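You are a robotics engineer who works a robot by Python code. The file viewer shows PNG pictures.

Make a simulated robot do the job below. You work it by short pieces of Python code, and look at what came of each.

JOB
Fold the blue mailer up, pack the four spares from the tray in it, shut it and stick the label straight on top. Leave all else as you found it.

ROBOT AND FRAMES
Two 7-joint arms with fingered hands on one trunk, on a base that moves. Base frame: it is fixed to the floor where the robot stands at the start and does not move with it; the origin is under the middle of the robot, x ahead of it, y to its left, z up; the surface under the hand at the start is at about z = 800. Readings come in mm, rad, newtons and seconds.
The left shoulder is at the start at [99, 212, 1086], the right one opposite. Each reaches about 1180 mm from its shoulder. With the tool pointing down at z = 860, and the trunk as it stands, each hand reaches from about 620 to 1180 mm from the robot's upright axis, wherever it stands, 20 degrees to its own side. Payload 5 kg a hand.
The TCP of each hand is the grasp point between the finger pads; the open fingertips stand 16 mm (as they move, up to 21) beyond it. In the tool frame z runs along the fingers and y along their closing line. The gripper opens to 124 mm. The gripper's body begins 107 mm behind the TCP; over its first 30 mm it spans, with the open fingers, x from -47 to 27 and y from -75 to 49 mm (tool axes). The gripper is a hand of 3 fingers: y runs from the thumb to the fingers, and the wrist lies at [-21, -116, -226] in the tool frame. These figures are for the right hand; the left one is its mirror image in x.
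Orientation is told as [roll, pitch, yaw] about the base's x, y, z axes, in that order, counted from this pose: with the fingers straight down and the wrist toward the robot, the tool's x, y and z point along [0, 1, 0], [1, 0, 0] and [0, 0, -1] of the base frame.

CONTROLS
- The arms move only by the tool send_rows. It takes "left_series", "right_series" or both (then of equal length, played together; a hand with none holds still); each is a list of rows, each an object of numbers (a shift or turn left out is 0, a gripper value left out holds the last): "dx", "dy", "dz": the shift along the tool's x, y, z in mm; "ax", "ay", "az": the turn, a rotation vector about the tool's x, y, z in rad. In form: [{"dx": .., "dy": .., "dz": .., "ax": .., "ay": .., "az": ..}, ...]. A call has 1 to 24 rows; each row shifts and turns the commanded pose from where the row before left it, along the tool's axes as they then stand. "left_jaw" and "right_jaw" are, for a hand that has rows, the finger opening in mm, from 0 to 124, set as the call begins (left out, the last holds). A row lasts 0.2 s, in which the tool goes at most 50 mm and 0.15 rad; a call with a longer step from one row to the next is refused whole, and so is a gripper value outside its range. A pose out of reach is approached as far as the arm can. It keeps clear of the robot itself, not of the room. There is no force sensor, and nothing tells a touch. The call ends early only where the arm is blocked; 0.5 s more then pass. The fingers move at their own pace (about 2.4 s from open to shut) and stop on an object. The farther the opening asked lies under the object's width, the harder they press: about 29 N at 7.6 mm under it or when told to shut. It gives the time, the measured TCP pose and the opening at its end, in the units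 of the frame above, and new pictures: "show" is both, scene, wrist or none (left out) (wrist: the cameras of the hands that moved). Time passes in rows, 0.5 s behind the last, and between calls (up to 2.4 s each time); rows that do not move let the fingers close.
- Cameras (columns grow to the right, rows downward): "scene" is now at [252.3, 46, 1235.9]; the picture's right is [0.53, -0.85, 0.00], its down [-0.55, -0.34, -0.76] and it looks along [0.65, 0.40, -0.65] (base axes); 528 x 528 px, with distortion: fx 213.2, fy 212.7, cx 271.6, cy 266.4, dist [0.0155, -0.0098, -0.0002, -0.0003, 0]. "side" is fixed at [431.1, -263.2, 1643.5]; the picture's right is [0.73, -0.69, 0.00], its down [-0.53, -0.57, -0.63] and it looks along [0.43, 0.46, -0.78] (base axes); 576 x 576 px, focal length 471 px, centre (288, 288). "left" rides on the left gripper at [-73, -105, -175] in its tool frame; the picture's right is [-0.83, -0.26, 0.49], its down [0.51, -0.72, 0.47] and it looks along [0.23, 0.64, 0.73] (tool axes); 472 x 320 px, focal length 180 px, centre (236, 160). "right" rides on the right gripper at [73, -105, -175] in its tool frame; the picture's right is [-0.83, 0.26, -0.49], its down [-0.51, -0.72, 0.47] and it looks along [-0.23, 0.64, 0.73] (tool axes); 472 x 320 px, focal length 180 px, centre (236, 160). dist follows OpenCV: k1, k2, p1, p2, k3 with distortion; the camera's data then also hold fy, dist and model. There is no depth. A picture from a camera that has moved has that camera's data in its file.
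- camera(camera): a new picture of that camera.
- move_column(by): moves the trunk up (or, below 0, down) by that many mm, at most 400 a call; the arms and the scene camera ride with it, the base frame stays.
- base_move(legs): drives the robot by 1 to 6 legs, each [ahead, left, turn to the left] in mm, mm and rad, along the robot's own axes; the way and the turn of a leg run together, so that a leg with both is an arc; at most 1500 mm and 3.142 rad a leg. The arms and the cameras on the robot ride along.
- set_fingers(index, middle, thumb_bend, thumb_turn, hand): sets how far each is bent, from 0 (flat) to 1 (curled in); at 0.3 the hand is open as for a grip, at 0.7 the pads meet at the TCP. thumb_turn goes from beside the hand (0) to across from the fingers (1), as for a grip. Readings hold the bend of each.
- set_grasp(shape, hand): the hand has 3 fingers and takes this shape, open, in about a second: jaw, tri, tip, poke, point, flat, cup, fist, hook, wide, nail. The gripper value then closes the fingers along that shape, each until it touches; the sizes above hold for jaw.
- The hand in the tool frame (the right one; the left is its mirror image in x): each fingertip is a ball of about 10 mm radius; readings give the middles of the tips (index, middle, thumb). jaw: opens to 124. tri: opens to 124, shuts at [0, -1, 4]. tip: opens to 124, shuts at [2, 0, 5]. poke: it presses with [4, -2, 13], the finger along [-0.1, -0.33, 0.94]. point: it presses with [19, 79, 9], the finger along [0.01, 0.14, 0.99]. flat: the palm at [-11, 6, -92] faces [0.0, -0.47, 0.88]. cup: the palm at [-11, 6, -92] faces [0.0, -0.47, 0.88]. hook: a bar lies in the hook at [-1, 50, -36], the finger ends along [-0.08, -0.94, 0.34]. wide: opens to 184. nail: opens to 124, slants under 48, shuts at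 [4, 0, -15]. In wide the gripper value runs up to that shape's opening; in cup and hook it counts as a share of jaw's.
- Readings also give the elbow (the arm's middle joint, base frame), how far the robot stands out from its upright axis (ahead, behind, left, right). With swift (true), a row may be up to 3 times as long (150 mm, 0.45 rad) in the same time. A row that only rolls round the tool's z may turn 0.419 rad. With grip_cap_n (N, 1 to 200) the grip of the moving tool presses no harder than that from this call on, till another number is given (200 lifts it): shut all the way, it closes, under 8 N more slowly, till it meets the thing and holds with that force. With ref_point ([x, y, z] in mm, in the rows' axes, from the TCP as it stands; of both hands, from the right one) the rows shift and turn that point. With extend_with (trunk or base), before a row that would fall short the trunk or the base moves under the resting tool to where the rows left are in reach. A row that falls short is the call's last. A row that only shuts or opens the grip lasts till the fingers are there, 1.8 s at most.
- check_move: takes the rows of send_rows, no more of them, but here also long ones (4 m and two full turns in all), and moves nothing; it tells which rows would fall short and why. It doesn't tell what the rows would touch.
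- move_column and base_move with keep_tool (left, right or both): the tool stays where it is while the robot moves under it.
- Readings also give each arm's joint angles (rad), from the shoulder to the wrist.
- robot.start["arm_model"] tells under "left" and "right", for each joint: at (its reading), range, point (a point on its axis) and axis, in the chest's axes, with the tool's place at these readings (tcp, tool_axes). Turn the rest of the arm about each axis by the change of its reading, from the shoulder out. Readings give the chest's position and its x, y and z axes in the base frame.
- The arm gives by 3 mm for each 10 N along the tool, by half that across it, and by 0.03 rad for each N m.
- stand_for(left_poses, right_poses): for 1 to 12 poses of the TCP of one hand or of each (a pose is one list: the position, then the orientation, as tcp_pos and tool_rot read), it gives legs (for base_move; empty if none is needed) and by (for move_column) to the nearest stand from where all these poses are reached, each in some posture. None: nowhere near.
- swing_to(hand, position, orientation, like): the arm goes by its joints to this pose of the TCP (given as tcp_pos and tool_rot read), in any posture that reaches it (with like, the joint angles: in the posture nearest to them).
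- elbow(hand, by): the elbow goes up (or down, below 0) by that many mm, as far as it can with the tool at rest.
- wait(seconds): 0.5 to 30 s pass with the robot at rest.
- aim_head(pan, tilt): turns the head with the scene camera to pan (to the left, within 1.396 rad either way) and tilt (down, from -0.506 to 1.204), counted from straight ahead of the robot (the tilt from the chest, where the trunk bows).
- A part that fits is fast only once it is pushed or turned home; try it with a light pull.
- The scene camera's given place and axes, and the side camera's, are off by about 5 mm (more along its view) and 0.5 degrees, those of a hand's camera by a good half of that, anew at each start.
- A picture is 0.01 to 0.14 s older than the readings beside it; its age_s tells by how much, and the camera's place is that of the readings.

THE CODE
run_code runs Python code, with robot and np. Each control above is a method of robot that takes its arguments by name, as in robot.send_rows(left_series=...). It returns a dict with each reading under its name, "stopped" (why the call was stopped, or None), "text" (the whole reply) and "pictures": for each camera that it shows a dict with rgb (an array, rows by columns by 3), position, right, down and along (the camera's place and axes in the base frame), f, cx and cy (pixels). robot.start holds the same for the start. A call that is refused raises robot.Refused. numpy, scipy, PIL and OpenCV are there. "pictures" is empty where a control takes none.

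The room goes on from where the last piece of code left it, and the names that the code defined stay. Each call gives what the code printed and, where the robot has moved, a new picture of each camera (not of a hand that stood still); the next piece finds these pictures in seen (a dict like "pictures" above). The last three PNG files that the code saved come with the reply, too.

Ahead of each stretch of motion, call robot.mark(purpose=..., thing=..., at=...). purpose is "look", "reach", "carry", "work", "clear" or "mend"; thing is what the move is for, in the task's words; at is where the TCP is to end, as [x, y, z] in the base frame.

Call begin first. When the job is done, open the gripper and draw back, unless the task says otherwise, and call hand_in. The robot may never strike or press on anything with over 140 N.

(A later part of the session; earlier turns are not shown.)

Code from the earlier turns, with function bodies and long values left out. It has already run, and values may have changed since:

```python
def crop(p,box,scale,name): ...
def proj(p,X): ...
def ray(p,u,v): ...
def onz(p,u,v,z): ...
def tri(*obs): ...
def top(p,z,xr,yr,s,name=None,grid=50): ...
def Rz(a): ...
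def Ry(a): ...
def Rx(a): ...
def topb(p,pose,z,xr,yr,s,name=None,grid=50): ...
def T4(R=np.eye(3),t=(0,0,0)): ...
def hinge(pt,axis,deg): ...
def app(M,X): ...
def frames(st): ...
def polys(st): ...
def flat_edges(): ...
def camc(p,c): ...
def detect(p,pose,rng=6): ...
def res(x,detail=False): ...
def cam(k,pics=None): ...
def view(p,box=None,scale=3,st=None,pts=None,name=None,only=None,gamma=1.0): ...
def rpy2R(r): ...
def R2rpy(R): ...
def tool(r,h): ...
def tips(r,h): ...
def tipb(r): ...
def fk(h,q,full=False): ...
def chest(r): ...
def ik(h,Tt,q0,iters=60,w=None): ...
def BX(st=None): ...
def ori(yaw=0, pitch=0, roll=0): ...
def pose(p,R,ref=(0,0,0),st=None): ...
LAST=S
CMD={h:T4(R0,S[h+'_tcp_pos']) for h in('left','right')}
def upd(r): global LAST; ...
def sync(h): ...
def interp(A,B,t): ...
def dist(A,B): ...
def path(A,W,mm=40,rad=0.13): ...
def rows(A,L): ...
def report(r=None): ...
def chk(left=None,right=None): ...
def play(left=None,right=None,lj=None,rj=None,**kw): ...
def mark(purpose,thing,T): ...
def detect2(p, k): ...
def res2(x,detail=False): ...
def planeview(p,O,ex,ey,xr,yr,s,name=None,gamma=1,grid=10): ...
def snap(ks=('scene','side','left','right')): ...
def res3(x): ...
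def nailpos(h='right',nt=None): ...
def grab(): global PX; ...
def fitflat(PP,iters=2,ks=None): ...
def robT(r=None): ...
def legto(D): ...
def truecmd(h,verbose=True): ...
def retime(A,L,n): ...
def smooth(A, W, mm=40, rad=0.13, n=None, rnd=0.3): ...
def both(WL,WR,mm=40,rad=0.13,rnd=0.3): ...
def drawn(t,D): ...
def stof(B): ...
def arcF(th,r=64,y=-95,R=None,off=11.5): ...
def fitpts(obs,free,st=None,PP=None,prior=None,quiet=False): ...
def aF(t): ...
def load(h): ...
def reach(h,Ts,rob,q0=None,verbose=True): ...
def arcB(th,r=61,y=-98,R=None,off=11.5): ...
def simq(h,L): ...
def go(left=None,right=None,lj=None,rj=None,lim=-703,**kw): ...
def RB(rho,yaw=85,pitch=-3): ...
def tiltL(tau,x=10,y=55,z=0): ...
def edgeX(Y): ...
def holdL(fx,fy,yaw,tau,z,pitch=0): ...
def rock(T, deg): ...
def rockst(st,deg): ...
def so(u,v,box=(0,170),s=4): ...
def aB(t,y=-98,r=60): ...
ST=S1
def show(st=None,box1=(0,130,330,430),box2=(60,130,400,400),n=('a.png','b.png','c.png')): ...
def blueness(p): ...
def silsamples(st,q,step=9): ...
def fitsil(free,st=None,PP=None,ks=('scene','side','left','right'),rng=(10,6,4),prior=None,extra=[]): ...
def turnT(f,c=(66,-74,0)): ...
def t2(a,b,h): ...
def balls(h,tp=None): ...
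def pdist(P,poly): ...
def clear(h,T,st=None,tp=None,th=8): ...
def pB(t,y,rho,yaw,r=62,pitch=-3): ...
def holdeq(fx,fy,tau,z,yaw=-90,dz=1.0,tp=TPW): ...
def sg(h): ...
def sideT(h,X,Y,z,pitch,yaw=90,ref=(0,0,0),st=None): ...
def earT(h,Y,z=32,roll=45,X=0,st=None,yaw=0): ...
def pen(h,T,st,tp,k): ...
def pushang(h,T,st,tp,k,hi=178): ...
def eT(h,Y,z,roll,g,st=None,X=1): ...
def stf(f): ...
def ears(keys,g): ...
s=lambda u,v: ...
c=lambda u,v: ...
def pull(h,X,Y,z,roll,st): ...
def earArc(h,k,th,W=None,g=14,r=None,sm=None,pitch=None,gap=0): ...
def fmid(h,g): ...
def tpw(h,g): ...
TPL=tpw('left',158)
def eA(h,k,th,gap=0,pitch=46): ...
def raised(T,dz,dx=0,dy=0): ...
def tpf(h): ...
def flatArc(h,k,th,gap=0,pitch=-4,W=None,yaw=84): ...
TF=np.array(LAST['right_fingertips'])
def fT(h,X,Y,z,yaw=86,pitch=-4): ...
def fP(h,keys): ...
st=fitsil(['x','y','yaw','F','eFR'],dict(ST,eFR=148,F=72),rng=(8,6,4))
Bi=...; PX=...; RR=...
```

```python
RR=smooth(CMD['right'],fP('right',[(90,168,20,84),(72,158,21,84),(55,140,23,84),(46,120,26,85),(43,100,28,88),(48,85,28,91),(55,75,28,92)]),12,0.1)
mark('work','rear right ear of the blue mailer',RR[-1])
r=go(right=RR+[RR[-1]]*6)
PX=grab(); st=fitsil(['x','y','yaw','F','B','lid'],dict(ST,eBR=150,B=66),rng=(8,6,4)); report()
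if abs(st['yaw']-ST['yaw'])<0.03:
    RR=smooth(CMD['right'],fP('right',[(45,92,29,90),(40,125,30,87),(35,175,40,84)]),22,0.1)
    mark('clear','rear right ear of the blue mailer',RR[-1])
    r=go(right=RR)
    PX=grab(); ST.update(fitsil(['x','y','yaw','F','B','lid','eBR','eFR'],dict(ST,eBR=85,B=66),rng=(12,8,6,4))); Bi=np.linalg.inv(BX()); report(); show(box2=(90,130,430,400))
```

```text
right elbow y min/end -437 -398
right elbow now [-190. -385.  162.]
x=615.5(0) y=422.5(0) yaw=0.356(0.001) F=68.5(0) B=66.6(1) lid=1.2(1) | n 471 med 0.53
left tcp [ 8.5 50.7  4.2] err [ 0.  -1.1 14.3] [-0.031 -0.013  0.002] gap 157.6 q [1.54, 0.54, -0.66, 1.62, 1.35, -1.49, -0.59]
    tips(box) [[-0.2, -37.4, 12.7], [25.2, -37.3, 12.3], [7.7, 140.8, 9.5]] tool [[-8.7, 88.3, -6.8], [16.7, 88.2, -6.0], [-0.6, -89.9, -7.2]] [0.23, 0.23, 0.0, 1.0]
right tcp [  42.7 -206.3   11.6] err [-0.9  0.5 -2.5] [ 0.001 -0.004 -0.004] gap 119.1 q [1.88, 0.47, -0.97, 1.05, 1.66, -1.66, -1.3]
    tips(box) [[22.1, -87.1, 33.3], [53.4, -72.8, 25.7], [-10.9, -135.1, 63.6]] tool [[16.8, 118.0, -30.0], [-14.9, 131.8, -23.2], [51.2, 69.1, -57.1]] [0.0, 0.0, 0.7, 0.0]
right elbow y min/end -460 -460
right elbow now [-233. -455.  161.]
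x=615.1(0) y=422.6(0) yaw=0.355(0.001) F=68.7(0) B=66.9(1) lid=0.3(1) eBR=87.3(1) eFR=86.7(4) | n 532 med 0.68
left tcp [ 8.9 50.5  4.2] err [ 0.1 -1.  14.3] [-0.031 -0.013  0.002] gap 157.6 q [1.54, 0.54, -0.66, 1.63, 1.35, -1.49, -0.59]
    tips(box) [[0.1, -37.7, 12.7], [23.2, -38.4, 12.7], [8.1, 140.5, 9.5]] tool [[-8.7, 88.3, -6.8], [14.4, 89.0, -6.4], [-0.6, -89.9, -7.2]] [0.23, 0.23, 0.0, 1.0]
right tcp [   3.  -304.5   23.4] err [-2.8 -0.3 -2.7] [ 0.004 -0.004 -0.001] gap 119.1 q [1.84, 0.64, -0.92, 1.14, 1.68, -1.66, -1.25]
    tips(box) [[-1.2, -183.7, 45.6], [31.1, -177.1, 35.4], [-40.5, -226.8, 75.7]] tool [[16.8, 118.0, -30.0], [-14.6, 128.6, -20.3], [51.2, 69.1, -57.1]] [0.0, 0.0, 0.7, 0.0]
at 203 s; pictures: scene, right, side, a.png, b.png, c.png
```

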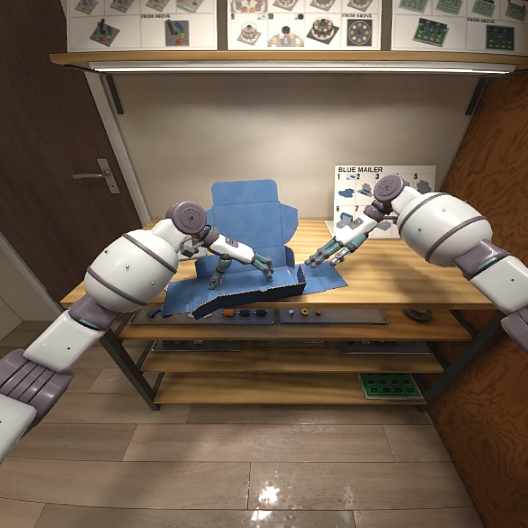

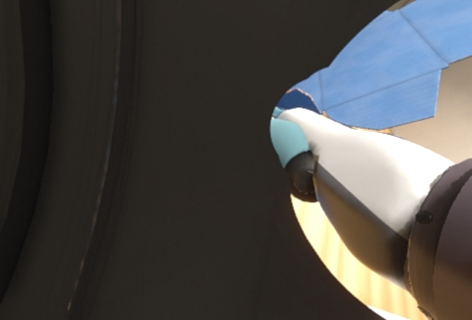

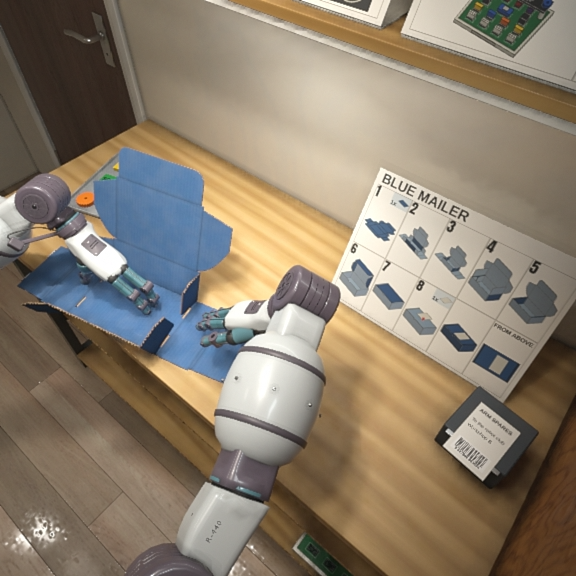

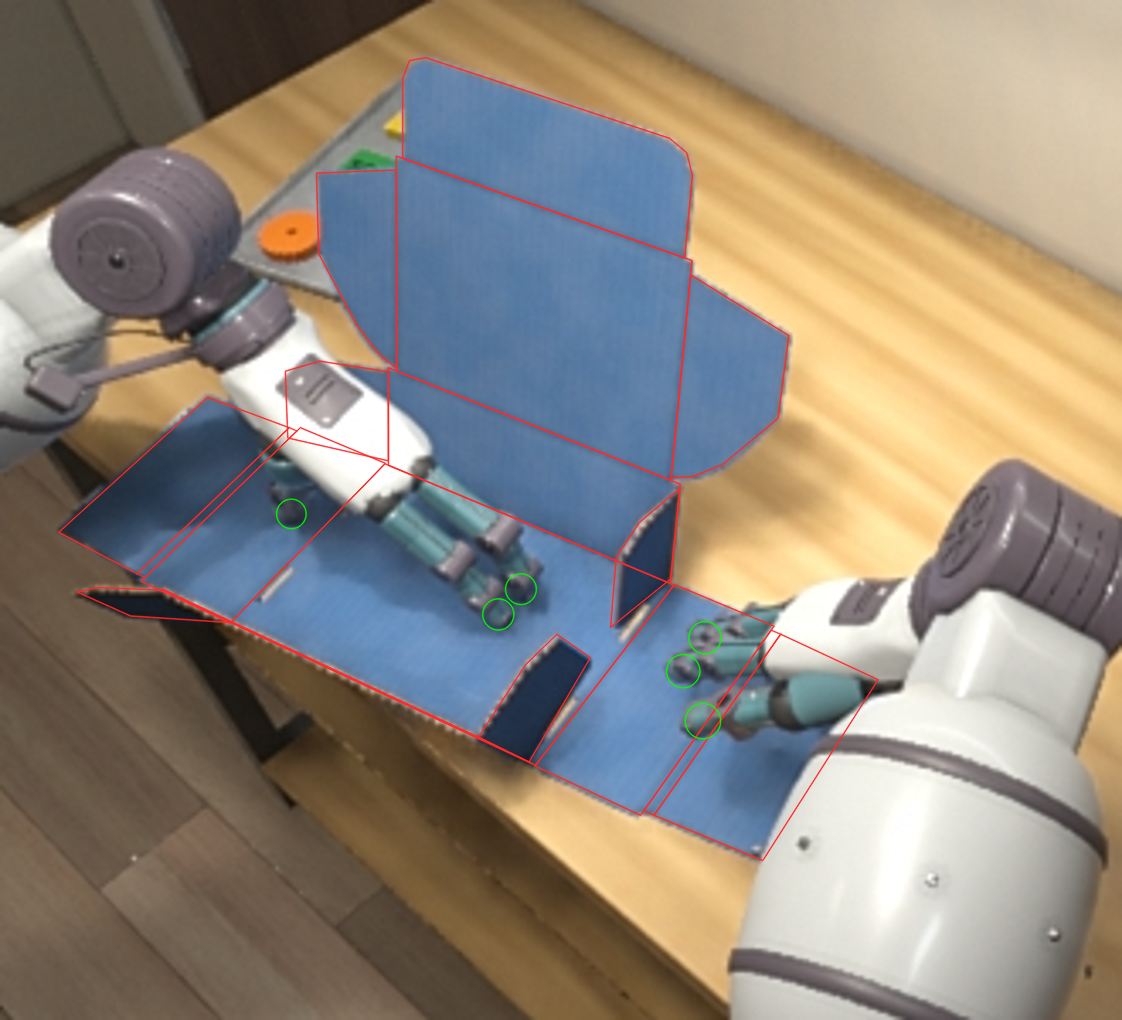

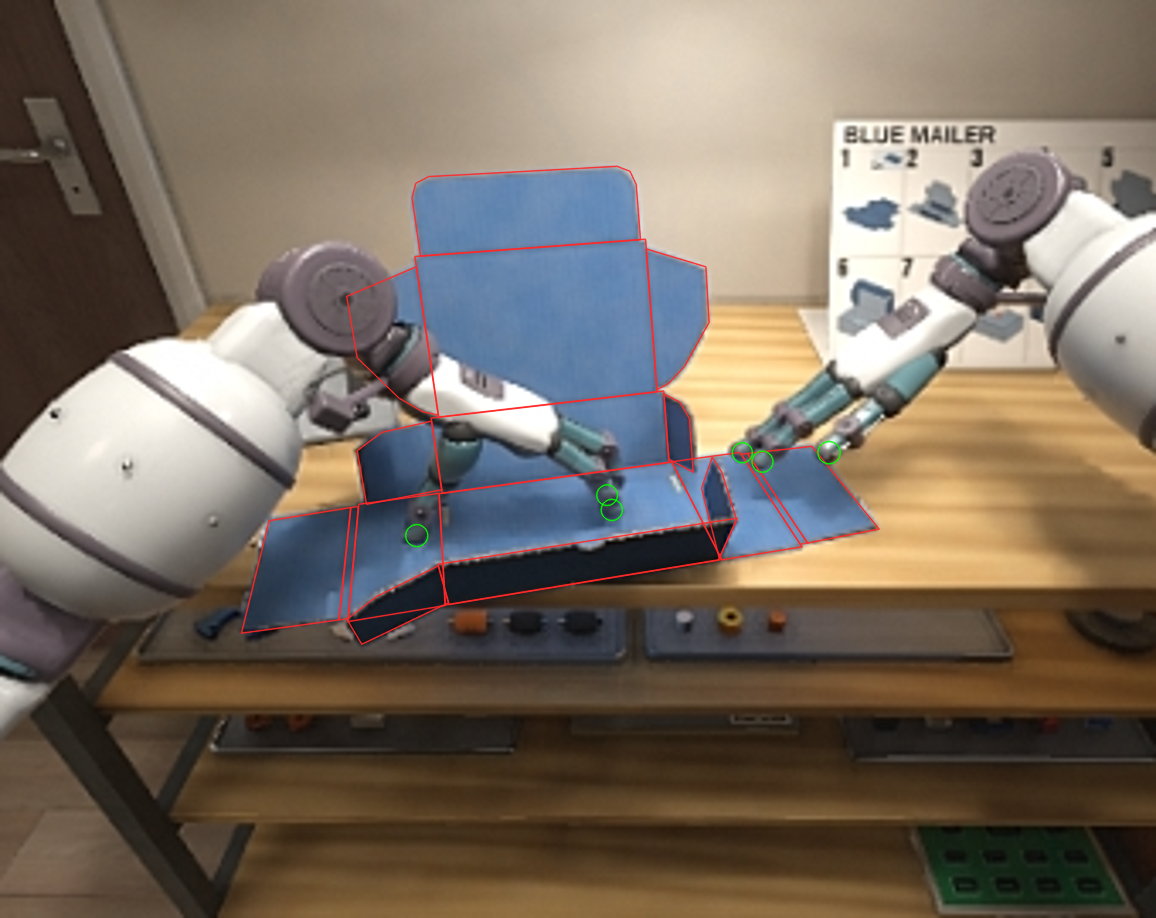

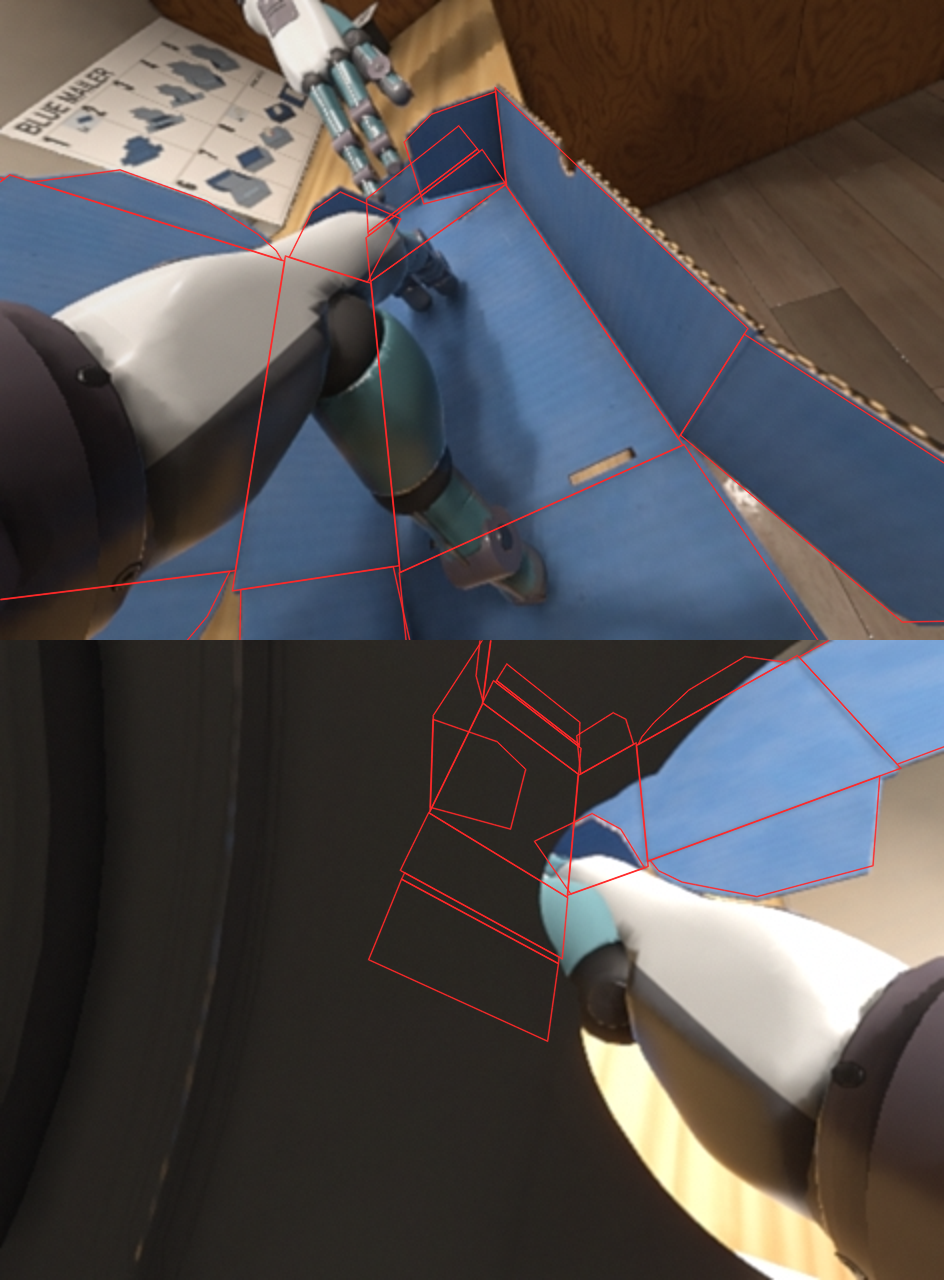

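```python
def holdH(h,fx,fy,z,g=158,dz=1.5,tau=0):
    tp=tpw(h,g); best=min(np.arange(-8,8,0.1),key=lambda p:abs(np.diff(app(Bi@sideT(h,0,0,0,p),[tp[1],tp[2]])[:,2])[0]-dz))
    return sideT(h,fx,fy,z,best,ref=(0,tp[1][1],tp[1][2]))
TFL=TF*[-1,1,1]
SL=flatArc('left','eFL',ST['eFL'],16,yaw=86)
HR=holdH('right',15,0,-1.5)
WL=[raised(CMD['left'],100),raised(SL,80,30,-60),raised(SL,35)]
LL=smooth(CMD['left'],WL,36,0.12); RR=smooth(CMD['right'],[raised(CMD['right'],70,5,20)],n=len(LL))
print([clear('left',T,None,TPL) for T in LL])
mark('reach','front left ear of the blue mailer',SL)
r=go(left=LL,right=RR)
upd(robot.set_grasp(shape='wide',hand='right'))
RR=smooth(CMD['right'],[raised(HR,110,0,-20),raised(HR,24)],32,0.12); RR+=smooth(RR[-1],[HR],7,0.05)
print([clear('right',T,None,tpw('right',158)) for T in RR])
mark('reach','floor of the blue mailer',HR)
r=go(right=RR,rj=158)
upd(robot.set_grasp(shape='flat',hand='left'))
PX=grab(); ST.update(fitsil(['x','y','yaw','F','B','lid','eBL','eFL'],rng=(10,8,6,4))); Bi=np.linalg.inv(BX()); report(); show(box2=(90,130,430,400))
```

```text
['', '', '', '', '', '', '', 'F:idxT+3 eFL:idxT+6', 'eFL:idxT+8,midT+6', 'eFL:midD+3,midT-5', 'eFL:midD+4,midT+3']
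right elbow y min/end -458 -457
right elbow now [-214. -447.  196.]
['', '', '', '', '', '', '', '', 'base:idxT+3,midT+3 oR:thT+5 bench:idxT+6', 'base:idxT-3,midT-3 oR:thT-1 bench:idxT+0', 'base:idxD+3,idxT-9,midD+3,midT-9 eBR:thP+8 oR:thD+4,thT-7 sR:thT+6 bench:idxT-6', 'base:idxD-3,idxT-8,midD-3,midT-8 eBR:thP+5 oR:thD-2,thT-10 sR:thT+6 bench:idxT-12']
right elbow y min/end -439 -386
right elbow now [-200. -379.  127.]
x=614.2(0) y=422.8(0) yaw=0.352(0.001) F=68.4(0) B=66.6(1) lid=0.8(1) eBL=15.3(1) eFL=179.5(1) | n 612 med 0.31
left tcp [-150.7  281.9   43.6] err [-2.9 -1.3  2.5] [-0.001  0.002  0.009] gap 119.3 q [1.17, 1.07, -0.33, 2.14, 1.61, -1.5, -0.48]
    tips(box) [[-157.1, 164.8, 61.3], [-124.7, 153.7, 54.6], [-210.1, 212.1, 94.9]] tool [[-16.0, 114.7, -25.6], [15.4, 128.8, -20.0], [-65.0, 61.0, -55.5]] [0.03, 0.0, 0.33, 0.14]
right tcp [ 16.7 -89.3   4.6] err [ 0.6  0.2 13.1] [ 0.024 -0.015 -0.004] gap 156.6 q [1.79, 0.46, -0.96, 1.3, 1.67, -1.52, -1.07]
    tips(box) [[8.8, -1.4, 13.3], [33.2, -0.2, 13.1], [17.0, -178.0, 10.9]] tool [[7.9, 88.1, -7.1], [-16.5, 89.3, -6.6], [-0.4, -88.6, -8.0]] [0.23, 0.22, 0.0, 1.0]
at 211 s; pictures: scene, right, left, side, a.png, b.png, c.png
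```

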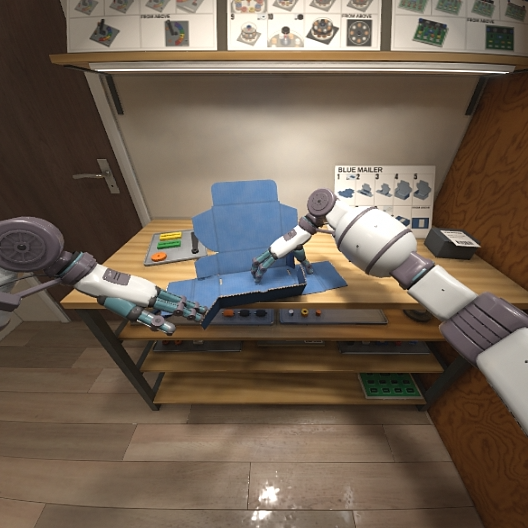

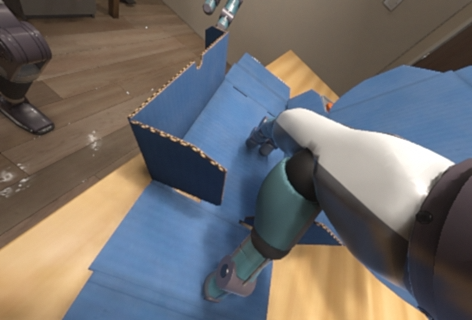

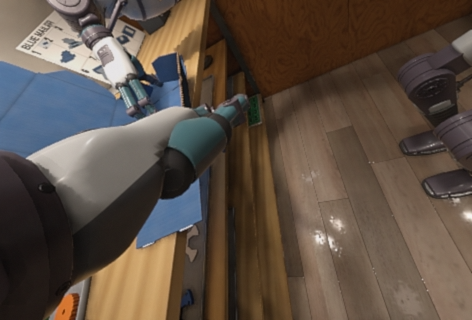

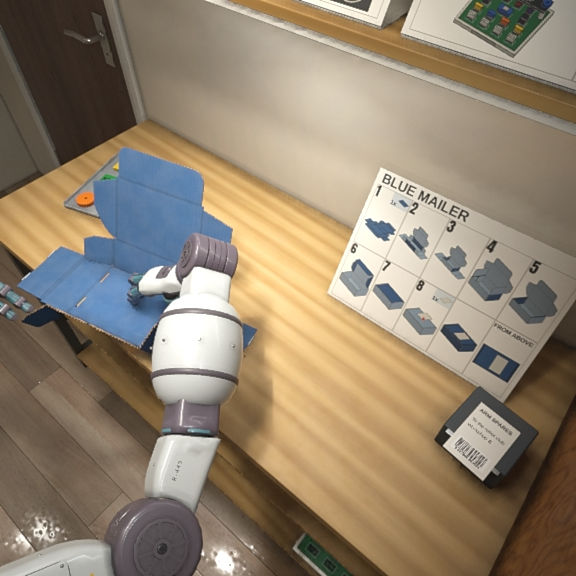

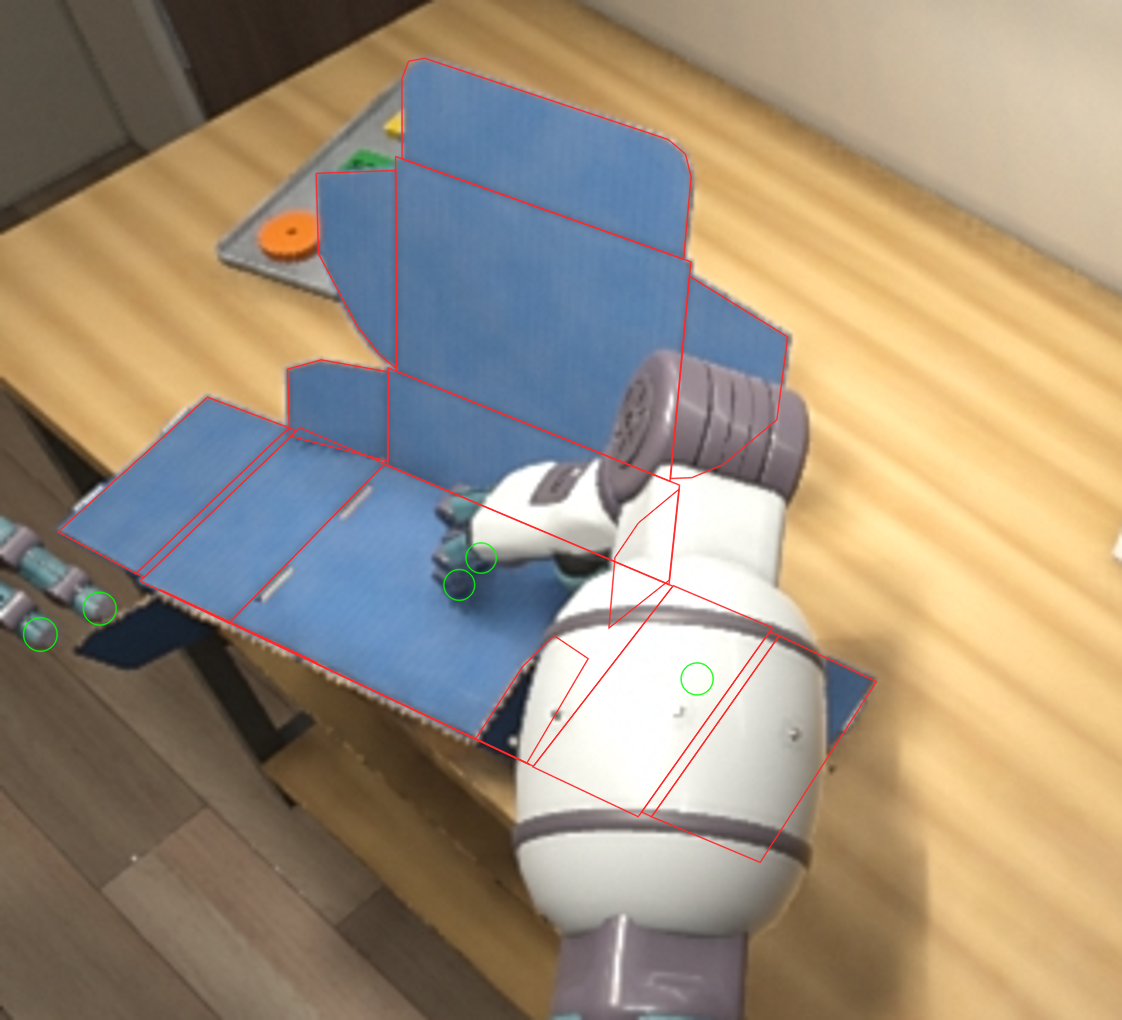

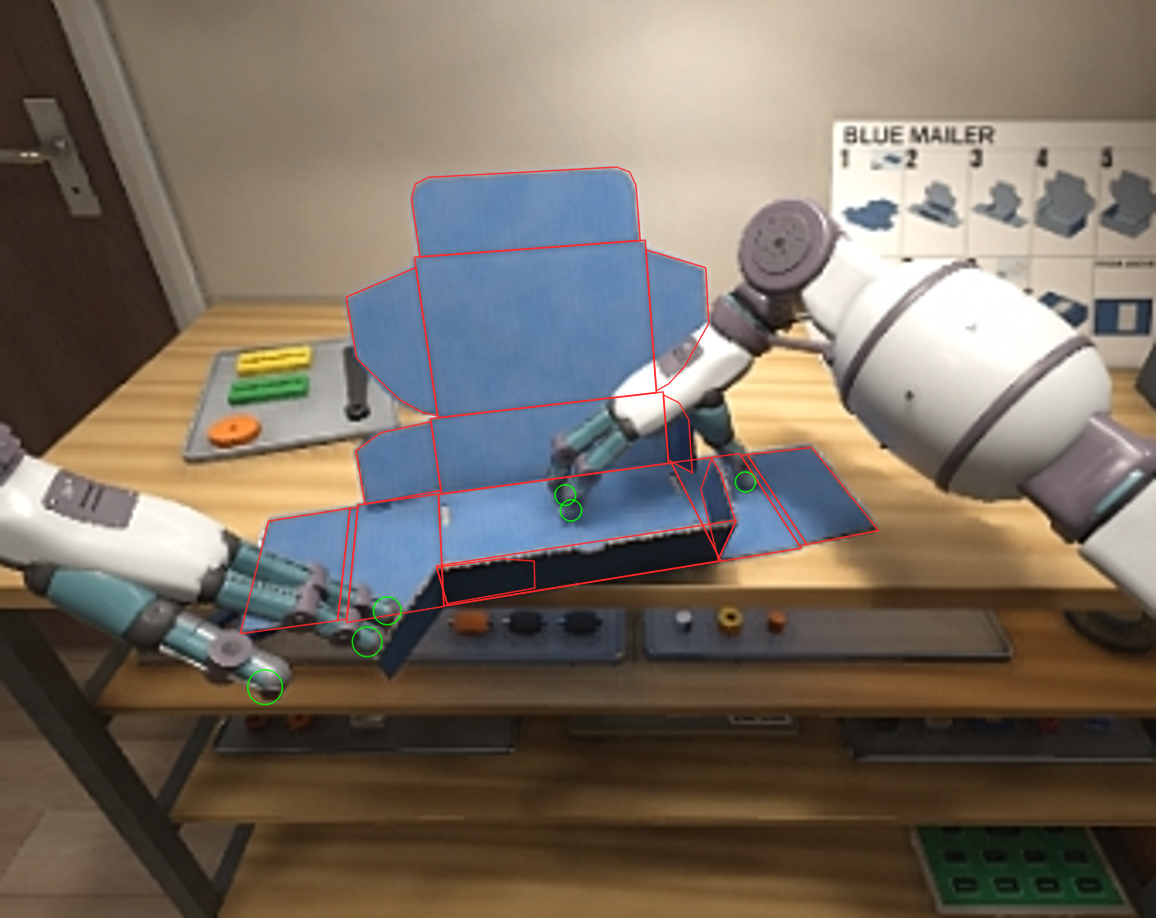

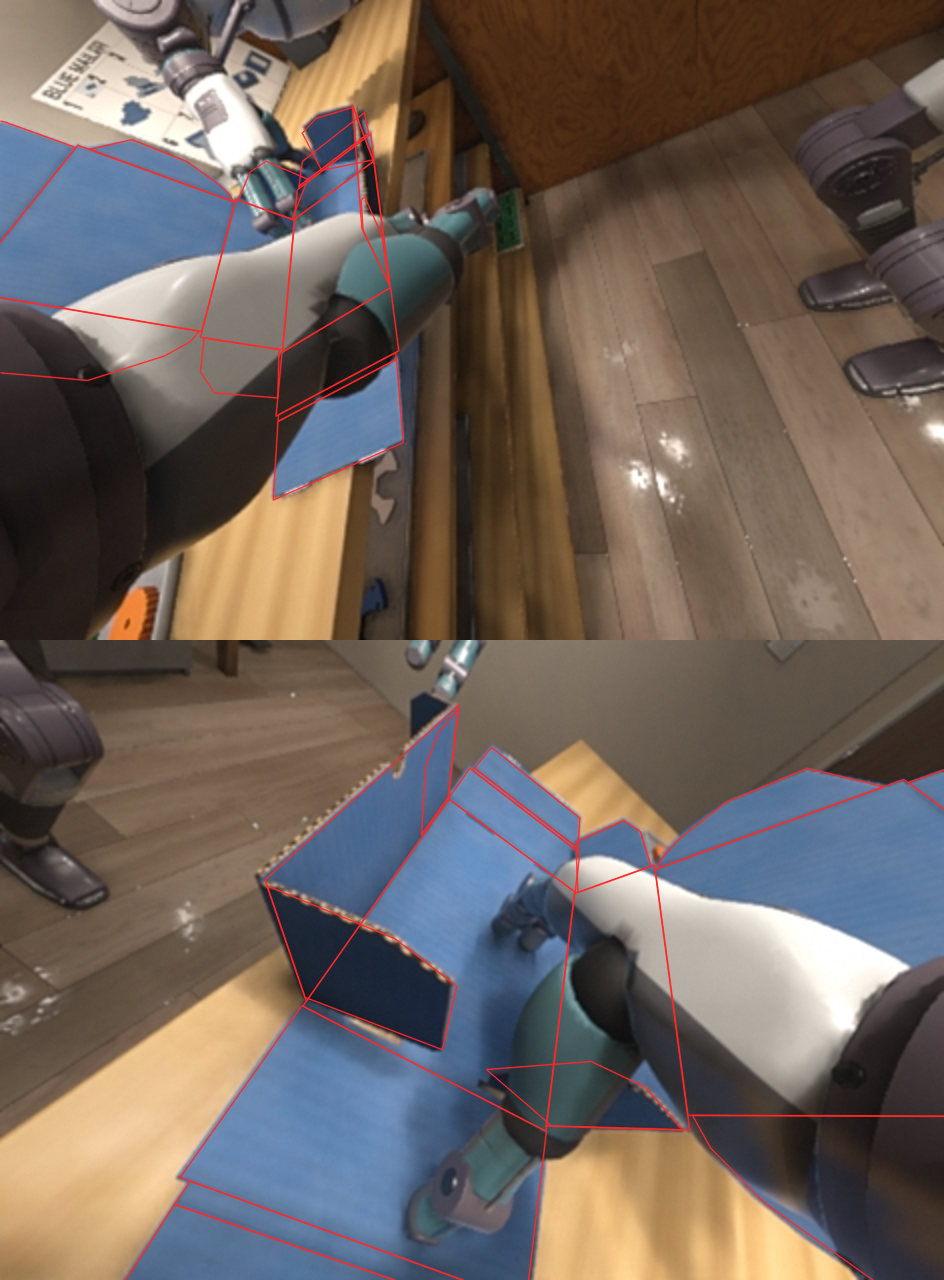

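```python
best=fitsil(['eFL'],dict(ST,eFL=-55),ks=('scene','side','right'),rng=(10,6,4)); ST['eFL']=best['eFL']
K=[(-128,215,58,86),(-165,215,35,86),(-165,175,22,86),(-150,165,20,86)]
LL=smooth(CMD['left'],fP('left',K),22,0.1)
for T in LL: print(np.round(app(Bi@T,TFL[1])),clear('left',T,dict(ST,eFL=-35),TFL))
for X,Y,z,yaw,F in((-125,166,20,86,68),(-100,170,20,86,70),(-70,170,20,86,72),(-45,163,22,86,73),(-27,145,25,86,73),(-18,120,28,88,71),(-14,100,30,92,69),(-14,85,30,96,68),(-18,74,30,99,66),(-25,66,30,100,65),(-31,61,30,100,64)):
    T=fT('left',X,Y,z,yaw); s_=dict(ST,F=F); a=None
    for t in range(min(178,int(300-1.3*Y)),-60,-2):
        d,n=pen('left',T,dict(s_,eFL=t),TFL,'eFL')
        if d<0: a=(t,n); break
    print(X,Y,a,clear('left',T,dict(s_,eFL=a[0]+2),TFL,6))
view(cam('side',PX),(0,230,130,350),8,st=ST,name='a.png',pts=tipb(LAST))
```

```text
eFL=-49.1(1) | n 519 med 0.5
[-124.  173.   56.] eFL:midT+2
[-125.  192.   57.] 
[-130.  211.   56.] 
[-146.  215.   47.] 
[-161.  213.   36.] 
[-165.  196.   29.] 
[-164.  178.   23.] 
[-150.  165.   20.] eFL:midD+6
-125 166 (-18, 'midD') eFL:midD+1
-100 170 (-1, 'midD') eFL:midD+0,midT+5
-70 170 (23, 'midT') eFL:midD+2,midT+0
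-45 163 (48, 'midT') eFL:midT+1
-27 145 (71, 'midT') eFL:midT+0
-18 120 (96, 'midT') eFL:midT+1
-14 100 (112, 'midT') eFL:idxT+5,midT+2
-14 85 (122, 'midT') eFL:idxT+1,midT+1
-18 74 (132, 'idxT') eFL:idxT+0,midT+4
-25 66 (144, 'idxT') eFL:idxT+0
-31 61 (154, 'idxT') eFL:idxT+1
at 211 s; pictures: a.png
```

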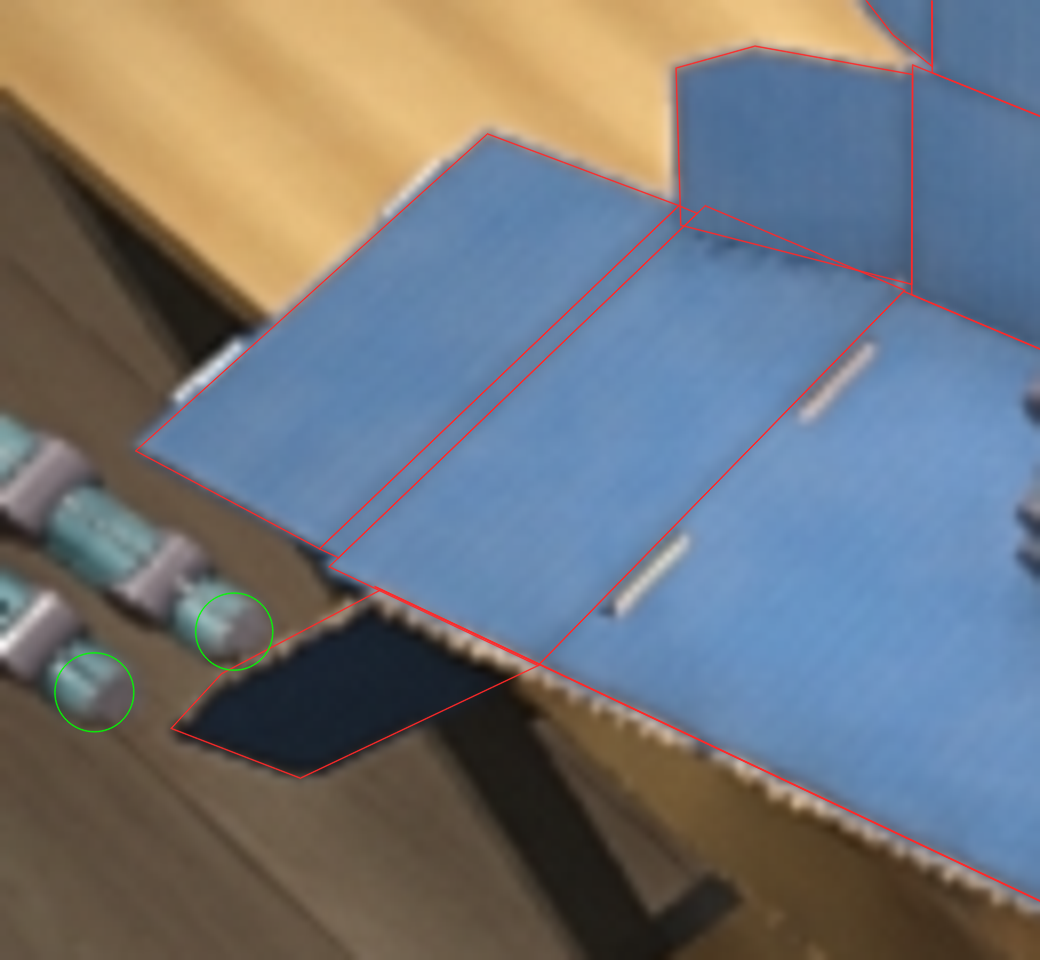

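```python
K=[(-128,212,56,86),(-168,212,32,86),(-168,172,18,86),(-148,163,14,86)]
LL=smooth(CMD['left'],fP('left',K),24,0.1)
LL+=smooth(LL[-1],fP('left',[(-125,166,17,86),(-100,168,20,86),(-70,168,20,86),(-45,161,22,86)]),12,0.1)
mark('work','front left ear of the blue mailer',LL[-1])
r=go(left=LL)
PX=grab(); st=fitsil(['x','y','yaw','F','B','lid','eFL'],dict(ST,eFL=48),rng=(10,8,6,4)); report(); show(st,box2=(90,130,430,400))
```

```text
x=614.5(0) y=422.1(0) yaw=0.354(0.002) F=77.3(0) B=65.9(1) lid=1.8(1) eFL=4013.0(3) | n 507 med 0.46
left tcp [-70.5 289.8   9. ] err [-0.4 -1.1  0.9] [-0.002 -0.     0.001] gap 0.1 q [1.25, 0.97, -0.41, 1.92, 1.55, -1.53, -0.64]
    tips(box) [[-78.2, 168.3, 32.1], [-46.1, 157.6, 25.4], [-116.5, 214.1, 61.9]] tool [[-16.3, 118.8, -31.2], [15.0, 132.1, -25.4], [-51.2, 68.4, -57.7]] [0.0, 0.0, 0.7, 0.0]
right tcp [ 16.8 -89.    4.7] err [ 0.7  0.5 13.2] [ 0.026 -0.015 -0.004] gap 157.0 q [1.79, 0.46, -0.96, 1.3, 1.67, -1.52, -1.07]
    tips(box) [[8.9, -1.1, 13.5], [32.8, -0.1, 12.9], [17.1, -177.8, 10.8]] tool [[7.9, 88.1, -7.1], [-16.0, 89.1, -6.1], [-0.4, -88.6, -8.0]] [0.23, 0.22, 0.0, 1.0]
at 216 s; pictures: scene, left, side, a.png, b.png, c.png
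```

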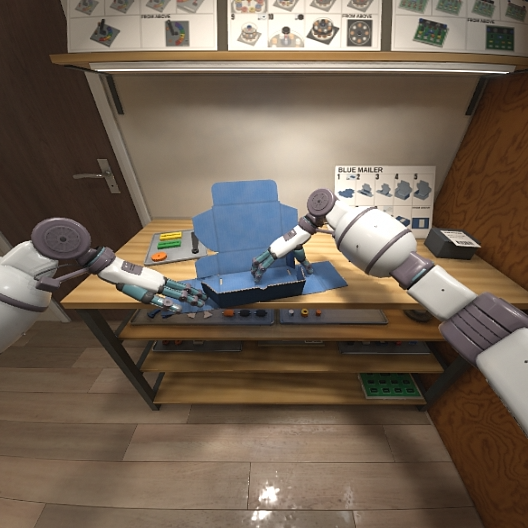

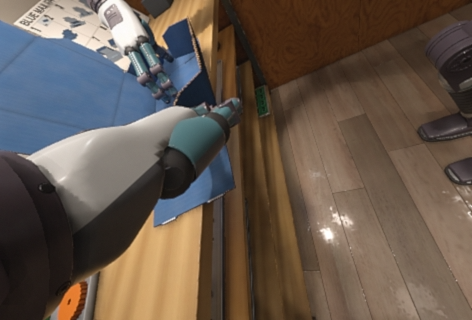

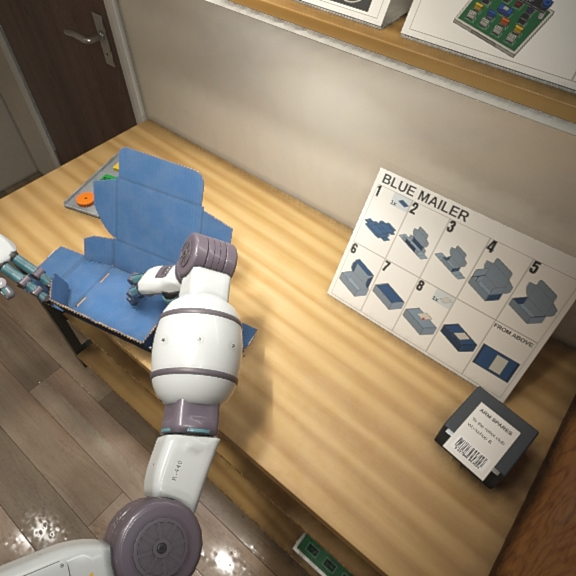

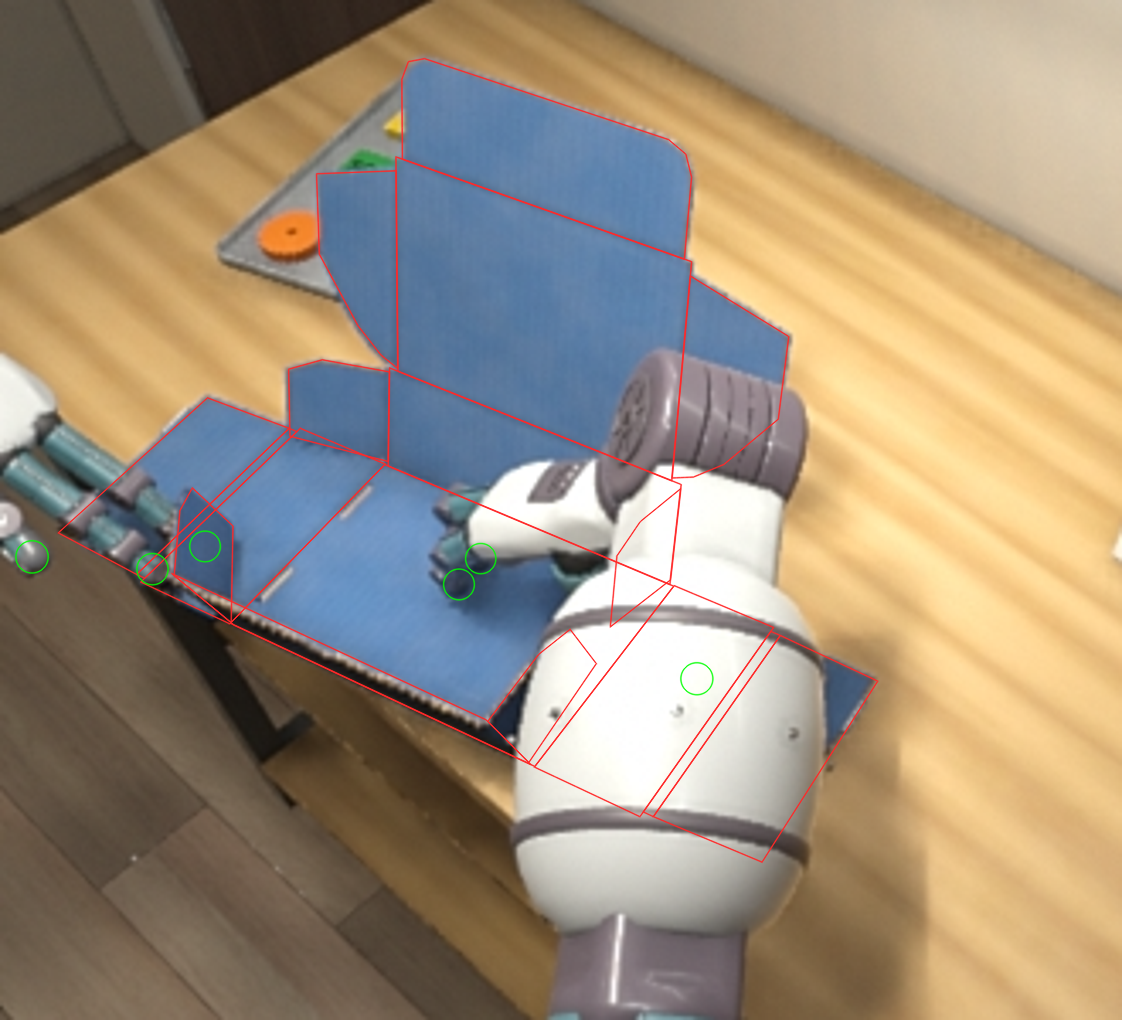

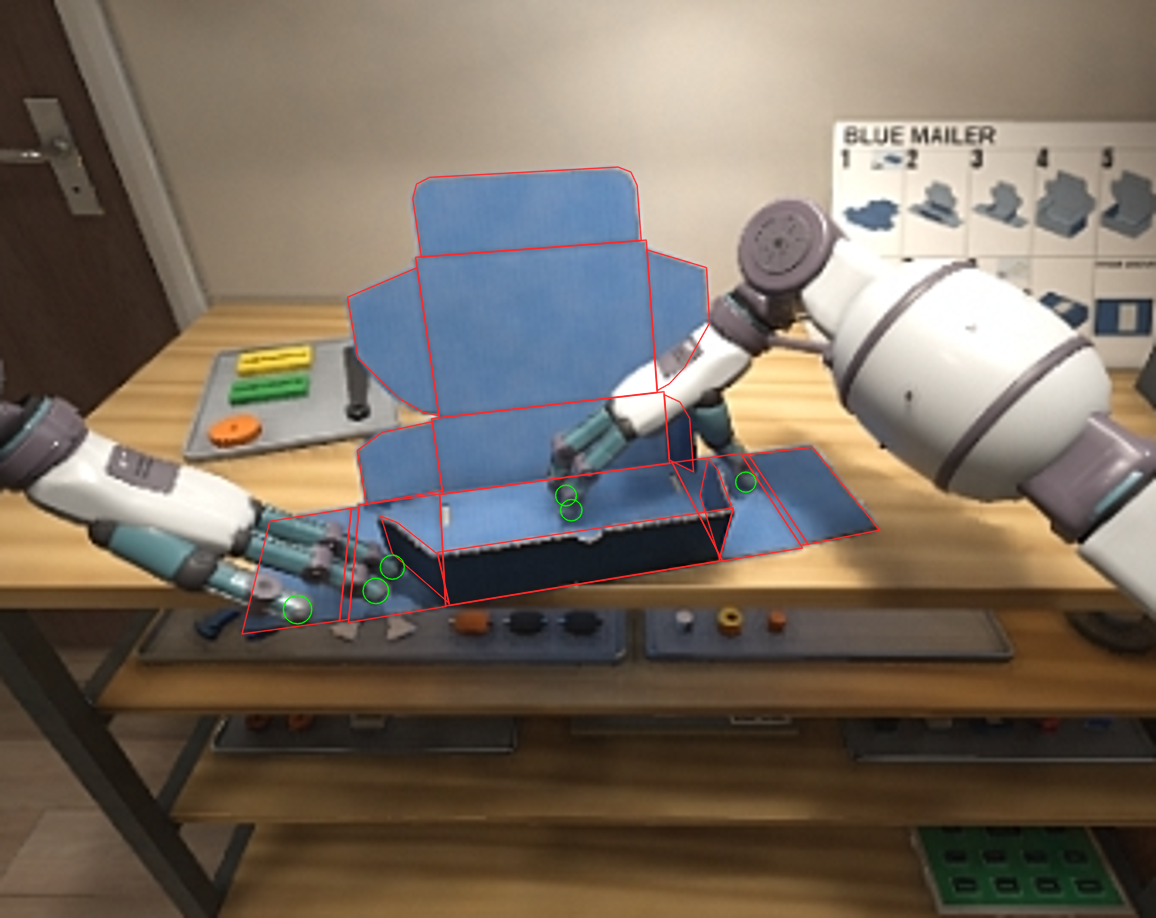

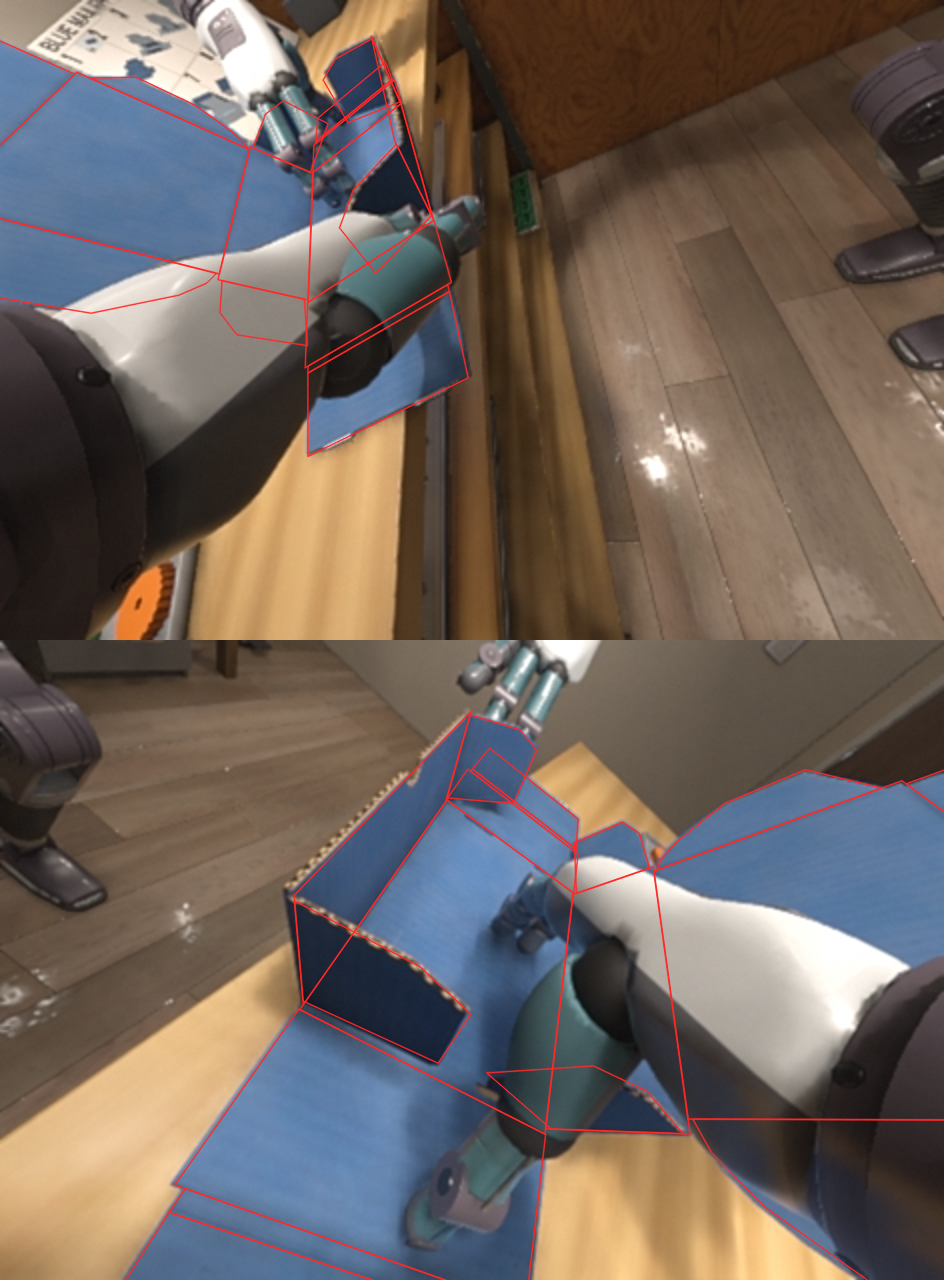

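```python
LL=smooth(CMD['left'],fP('left',[(-22,142,23,86),(-14,120,25,88),(-10,100,26,92),(-10,85,27,96),(-14,75,27,99),(-21,67,27,100),(-27,62,27,100)]),12,0.1)
mark('work','front left ear of the blue mailer',LL[-1])
r=go(left=LL+[LL[-1]]*6)
PX=grab(); st=fitsil(['x','y','yaw','F'],dict(ST,eFL=148,F=70),rng=(8,6,4))
L2=smooth(CMD['left'],fP('left',[(-14,76,28,97),(-10,105,28,92),(-5,160,28,86),(30,215,28,84),(118,215,26,84),(130,190,22,84),(126,172,20,84)]),26,0.1)
cl=[clear('left',T,dict(ST,eFL=86,F=70),TFL,4) for T in L2[4:]]; print(cl)
if abs(st['yaw']-ST['yaw'])<0.03 and not any('eBL' in c for c in cl):
    mark('reach','rear left ear of the blue mailer',L2[-1])
    r=go(left=L2)
    PX=grab(); ST.update(fitsil(['x','y','yaw','F','B','lid','eBL','eFL'],dict(ST,eFL=82),rng=(12,8,6,4))); Bi=np.linalg.inv(BX()); report(); show(box2=(90,130,430,400))
```

```text
x=614.5(0) y=422.9(0) yaw=0.354(0.001) F=71.6(0) | n 534 med 0.51
['', '', '', '', '', '', '', 'eBL:idxD+3']
at 220 s; pictures: scene, left, side
```

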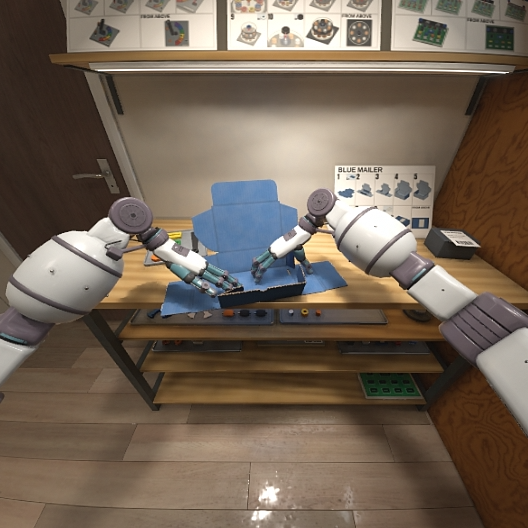

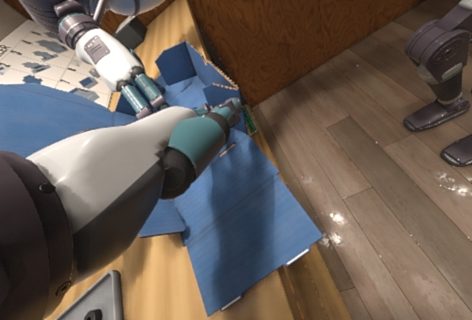

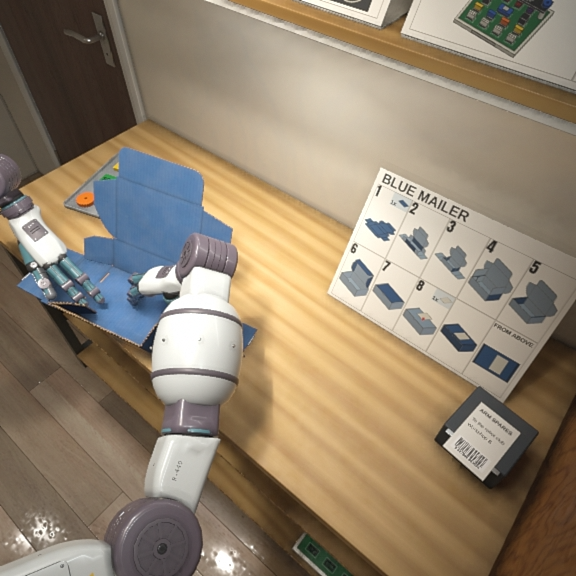

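```python
L2=smooth(CMD['left'],fP('left',[(-14,76,28,97),(-10,105,28,92),(-5,160,28,86),(30,215,28,84),(122,215,26,84),(134,190,22,84),(131,170,20,84)]),26,0.1)
mark('reach','rear left ear of the blue mailer',L2[-1])
r=go(left=L2)
PX=grab(); ST.update(fitsil(['x','y','yaw','F','B','lid','eBL','eFL'],dict(ST,eFL=82,F=71),rng=(12,8,6,4))); Bi=np.linalg.inv(BX())
if 60<ST['eFL']<105 and 5<ST['eBL']<25:
    LL=smooth(CMD['left'],fP('left',[(110,169,20,84),(92,167,20,84),(73,157,22,84),(56,140,25,84),(47,120,28,85),(44,100,30,88),(49,85,30,91),(56,75,30,92)]),12,0.1)
    mark('work','rear left ear of the blue mailer',LL[-1])
    r=go(left=LL+[LL[-1]]*7)
    PX=grab(); st=fitsil(['x','y','yaw','F','B','lid'],dict(ST,eBL=150,B=66),rng=(8,6,4))
    if abs(st['yaw']-ST['yaw'])<0.03:
        LL=smooth(CMD['left'],fP('left',[(46,92,31,90),(40,125,32,87),(25,190,65,84)]),24,0.1)
        mark('clear','rear left ear of the blue mailer',LL[-1])
        r=go(left=LL); PX=grab()
        ST.update(fitsil(['x','y','yaw','F','B','lid','eBL','eFL'],dict(ST,eBL=85,B=66),rng=(12,8,6,4))); Bi=np.linalg.inv(BX())
report(); show(box2=(90,130,430,400))
```

```text
x=614.6(0) y=422.4(0) yaw=0.354(0.001) F=71.9(0) B=66.8(1) lid=0.3(1) eBL=17.6(1) eFL=83.3(5) | n 563 med 0.51
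x=614.2(0) y=422.4(0) yaw=0.355(0.001) F=71.9(0) B=63.8(1) lid=3.5(1) | n 576 med 0.5
x=614.7(0) y=422.2(0) yaw=0.354(0.001) F=71.6(0) B=65.5(1) lid=0.4(1) eBL=87.5(1) eFL=78.0(5) | n 622 med 0.5
left tcp [ -6.4 318.6  52. ] err [-1.7 -0.5  0.9] [-0.003 -0.003 -0.003] gap 0.0 q [1.4, 0.93, -0.42, 1.74, 1.56, -1.62, -0.69]
    tips(box) [[-10.6, 196.2, 74.3], [22.4, 190.9, 64.4], [-50.2, 241.7, 104.9]] tool [[-16.6, 119.6, -30.3], [15.7, 128.9, -20.9], [-51.2, 68.4, -57.7]] [0.0, 0.0, 0.7, 0.0]
right tcp [ 15.6 -88.    6.6] err [ 0.   0.8 15.1] [ 0.026 -0.016 -0.009] gap 157.5 q [1.79, 0.46, -0.96, 1.3, 1.67, -1.52, -1.07]
    tips(box) [[8.3, -0.0, 15.4], [31.2, 0.0, 14.7], [14.9, -179.4, 12.4]] tool [[7.9, 88.1, -7.1], [-15.0, 88.3, -6.0], [-0.2, -91.2, -7.7]] [0.23, 0.23, 0.0, 1.0]
at 230 s; pictures: scene, left, side, a.png, b.png, c.png
```

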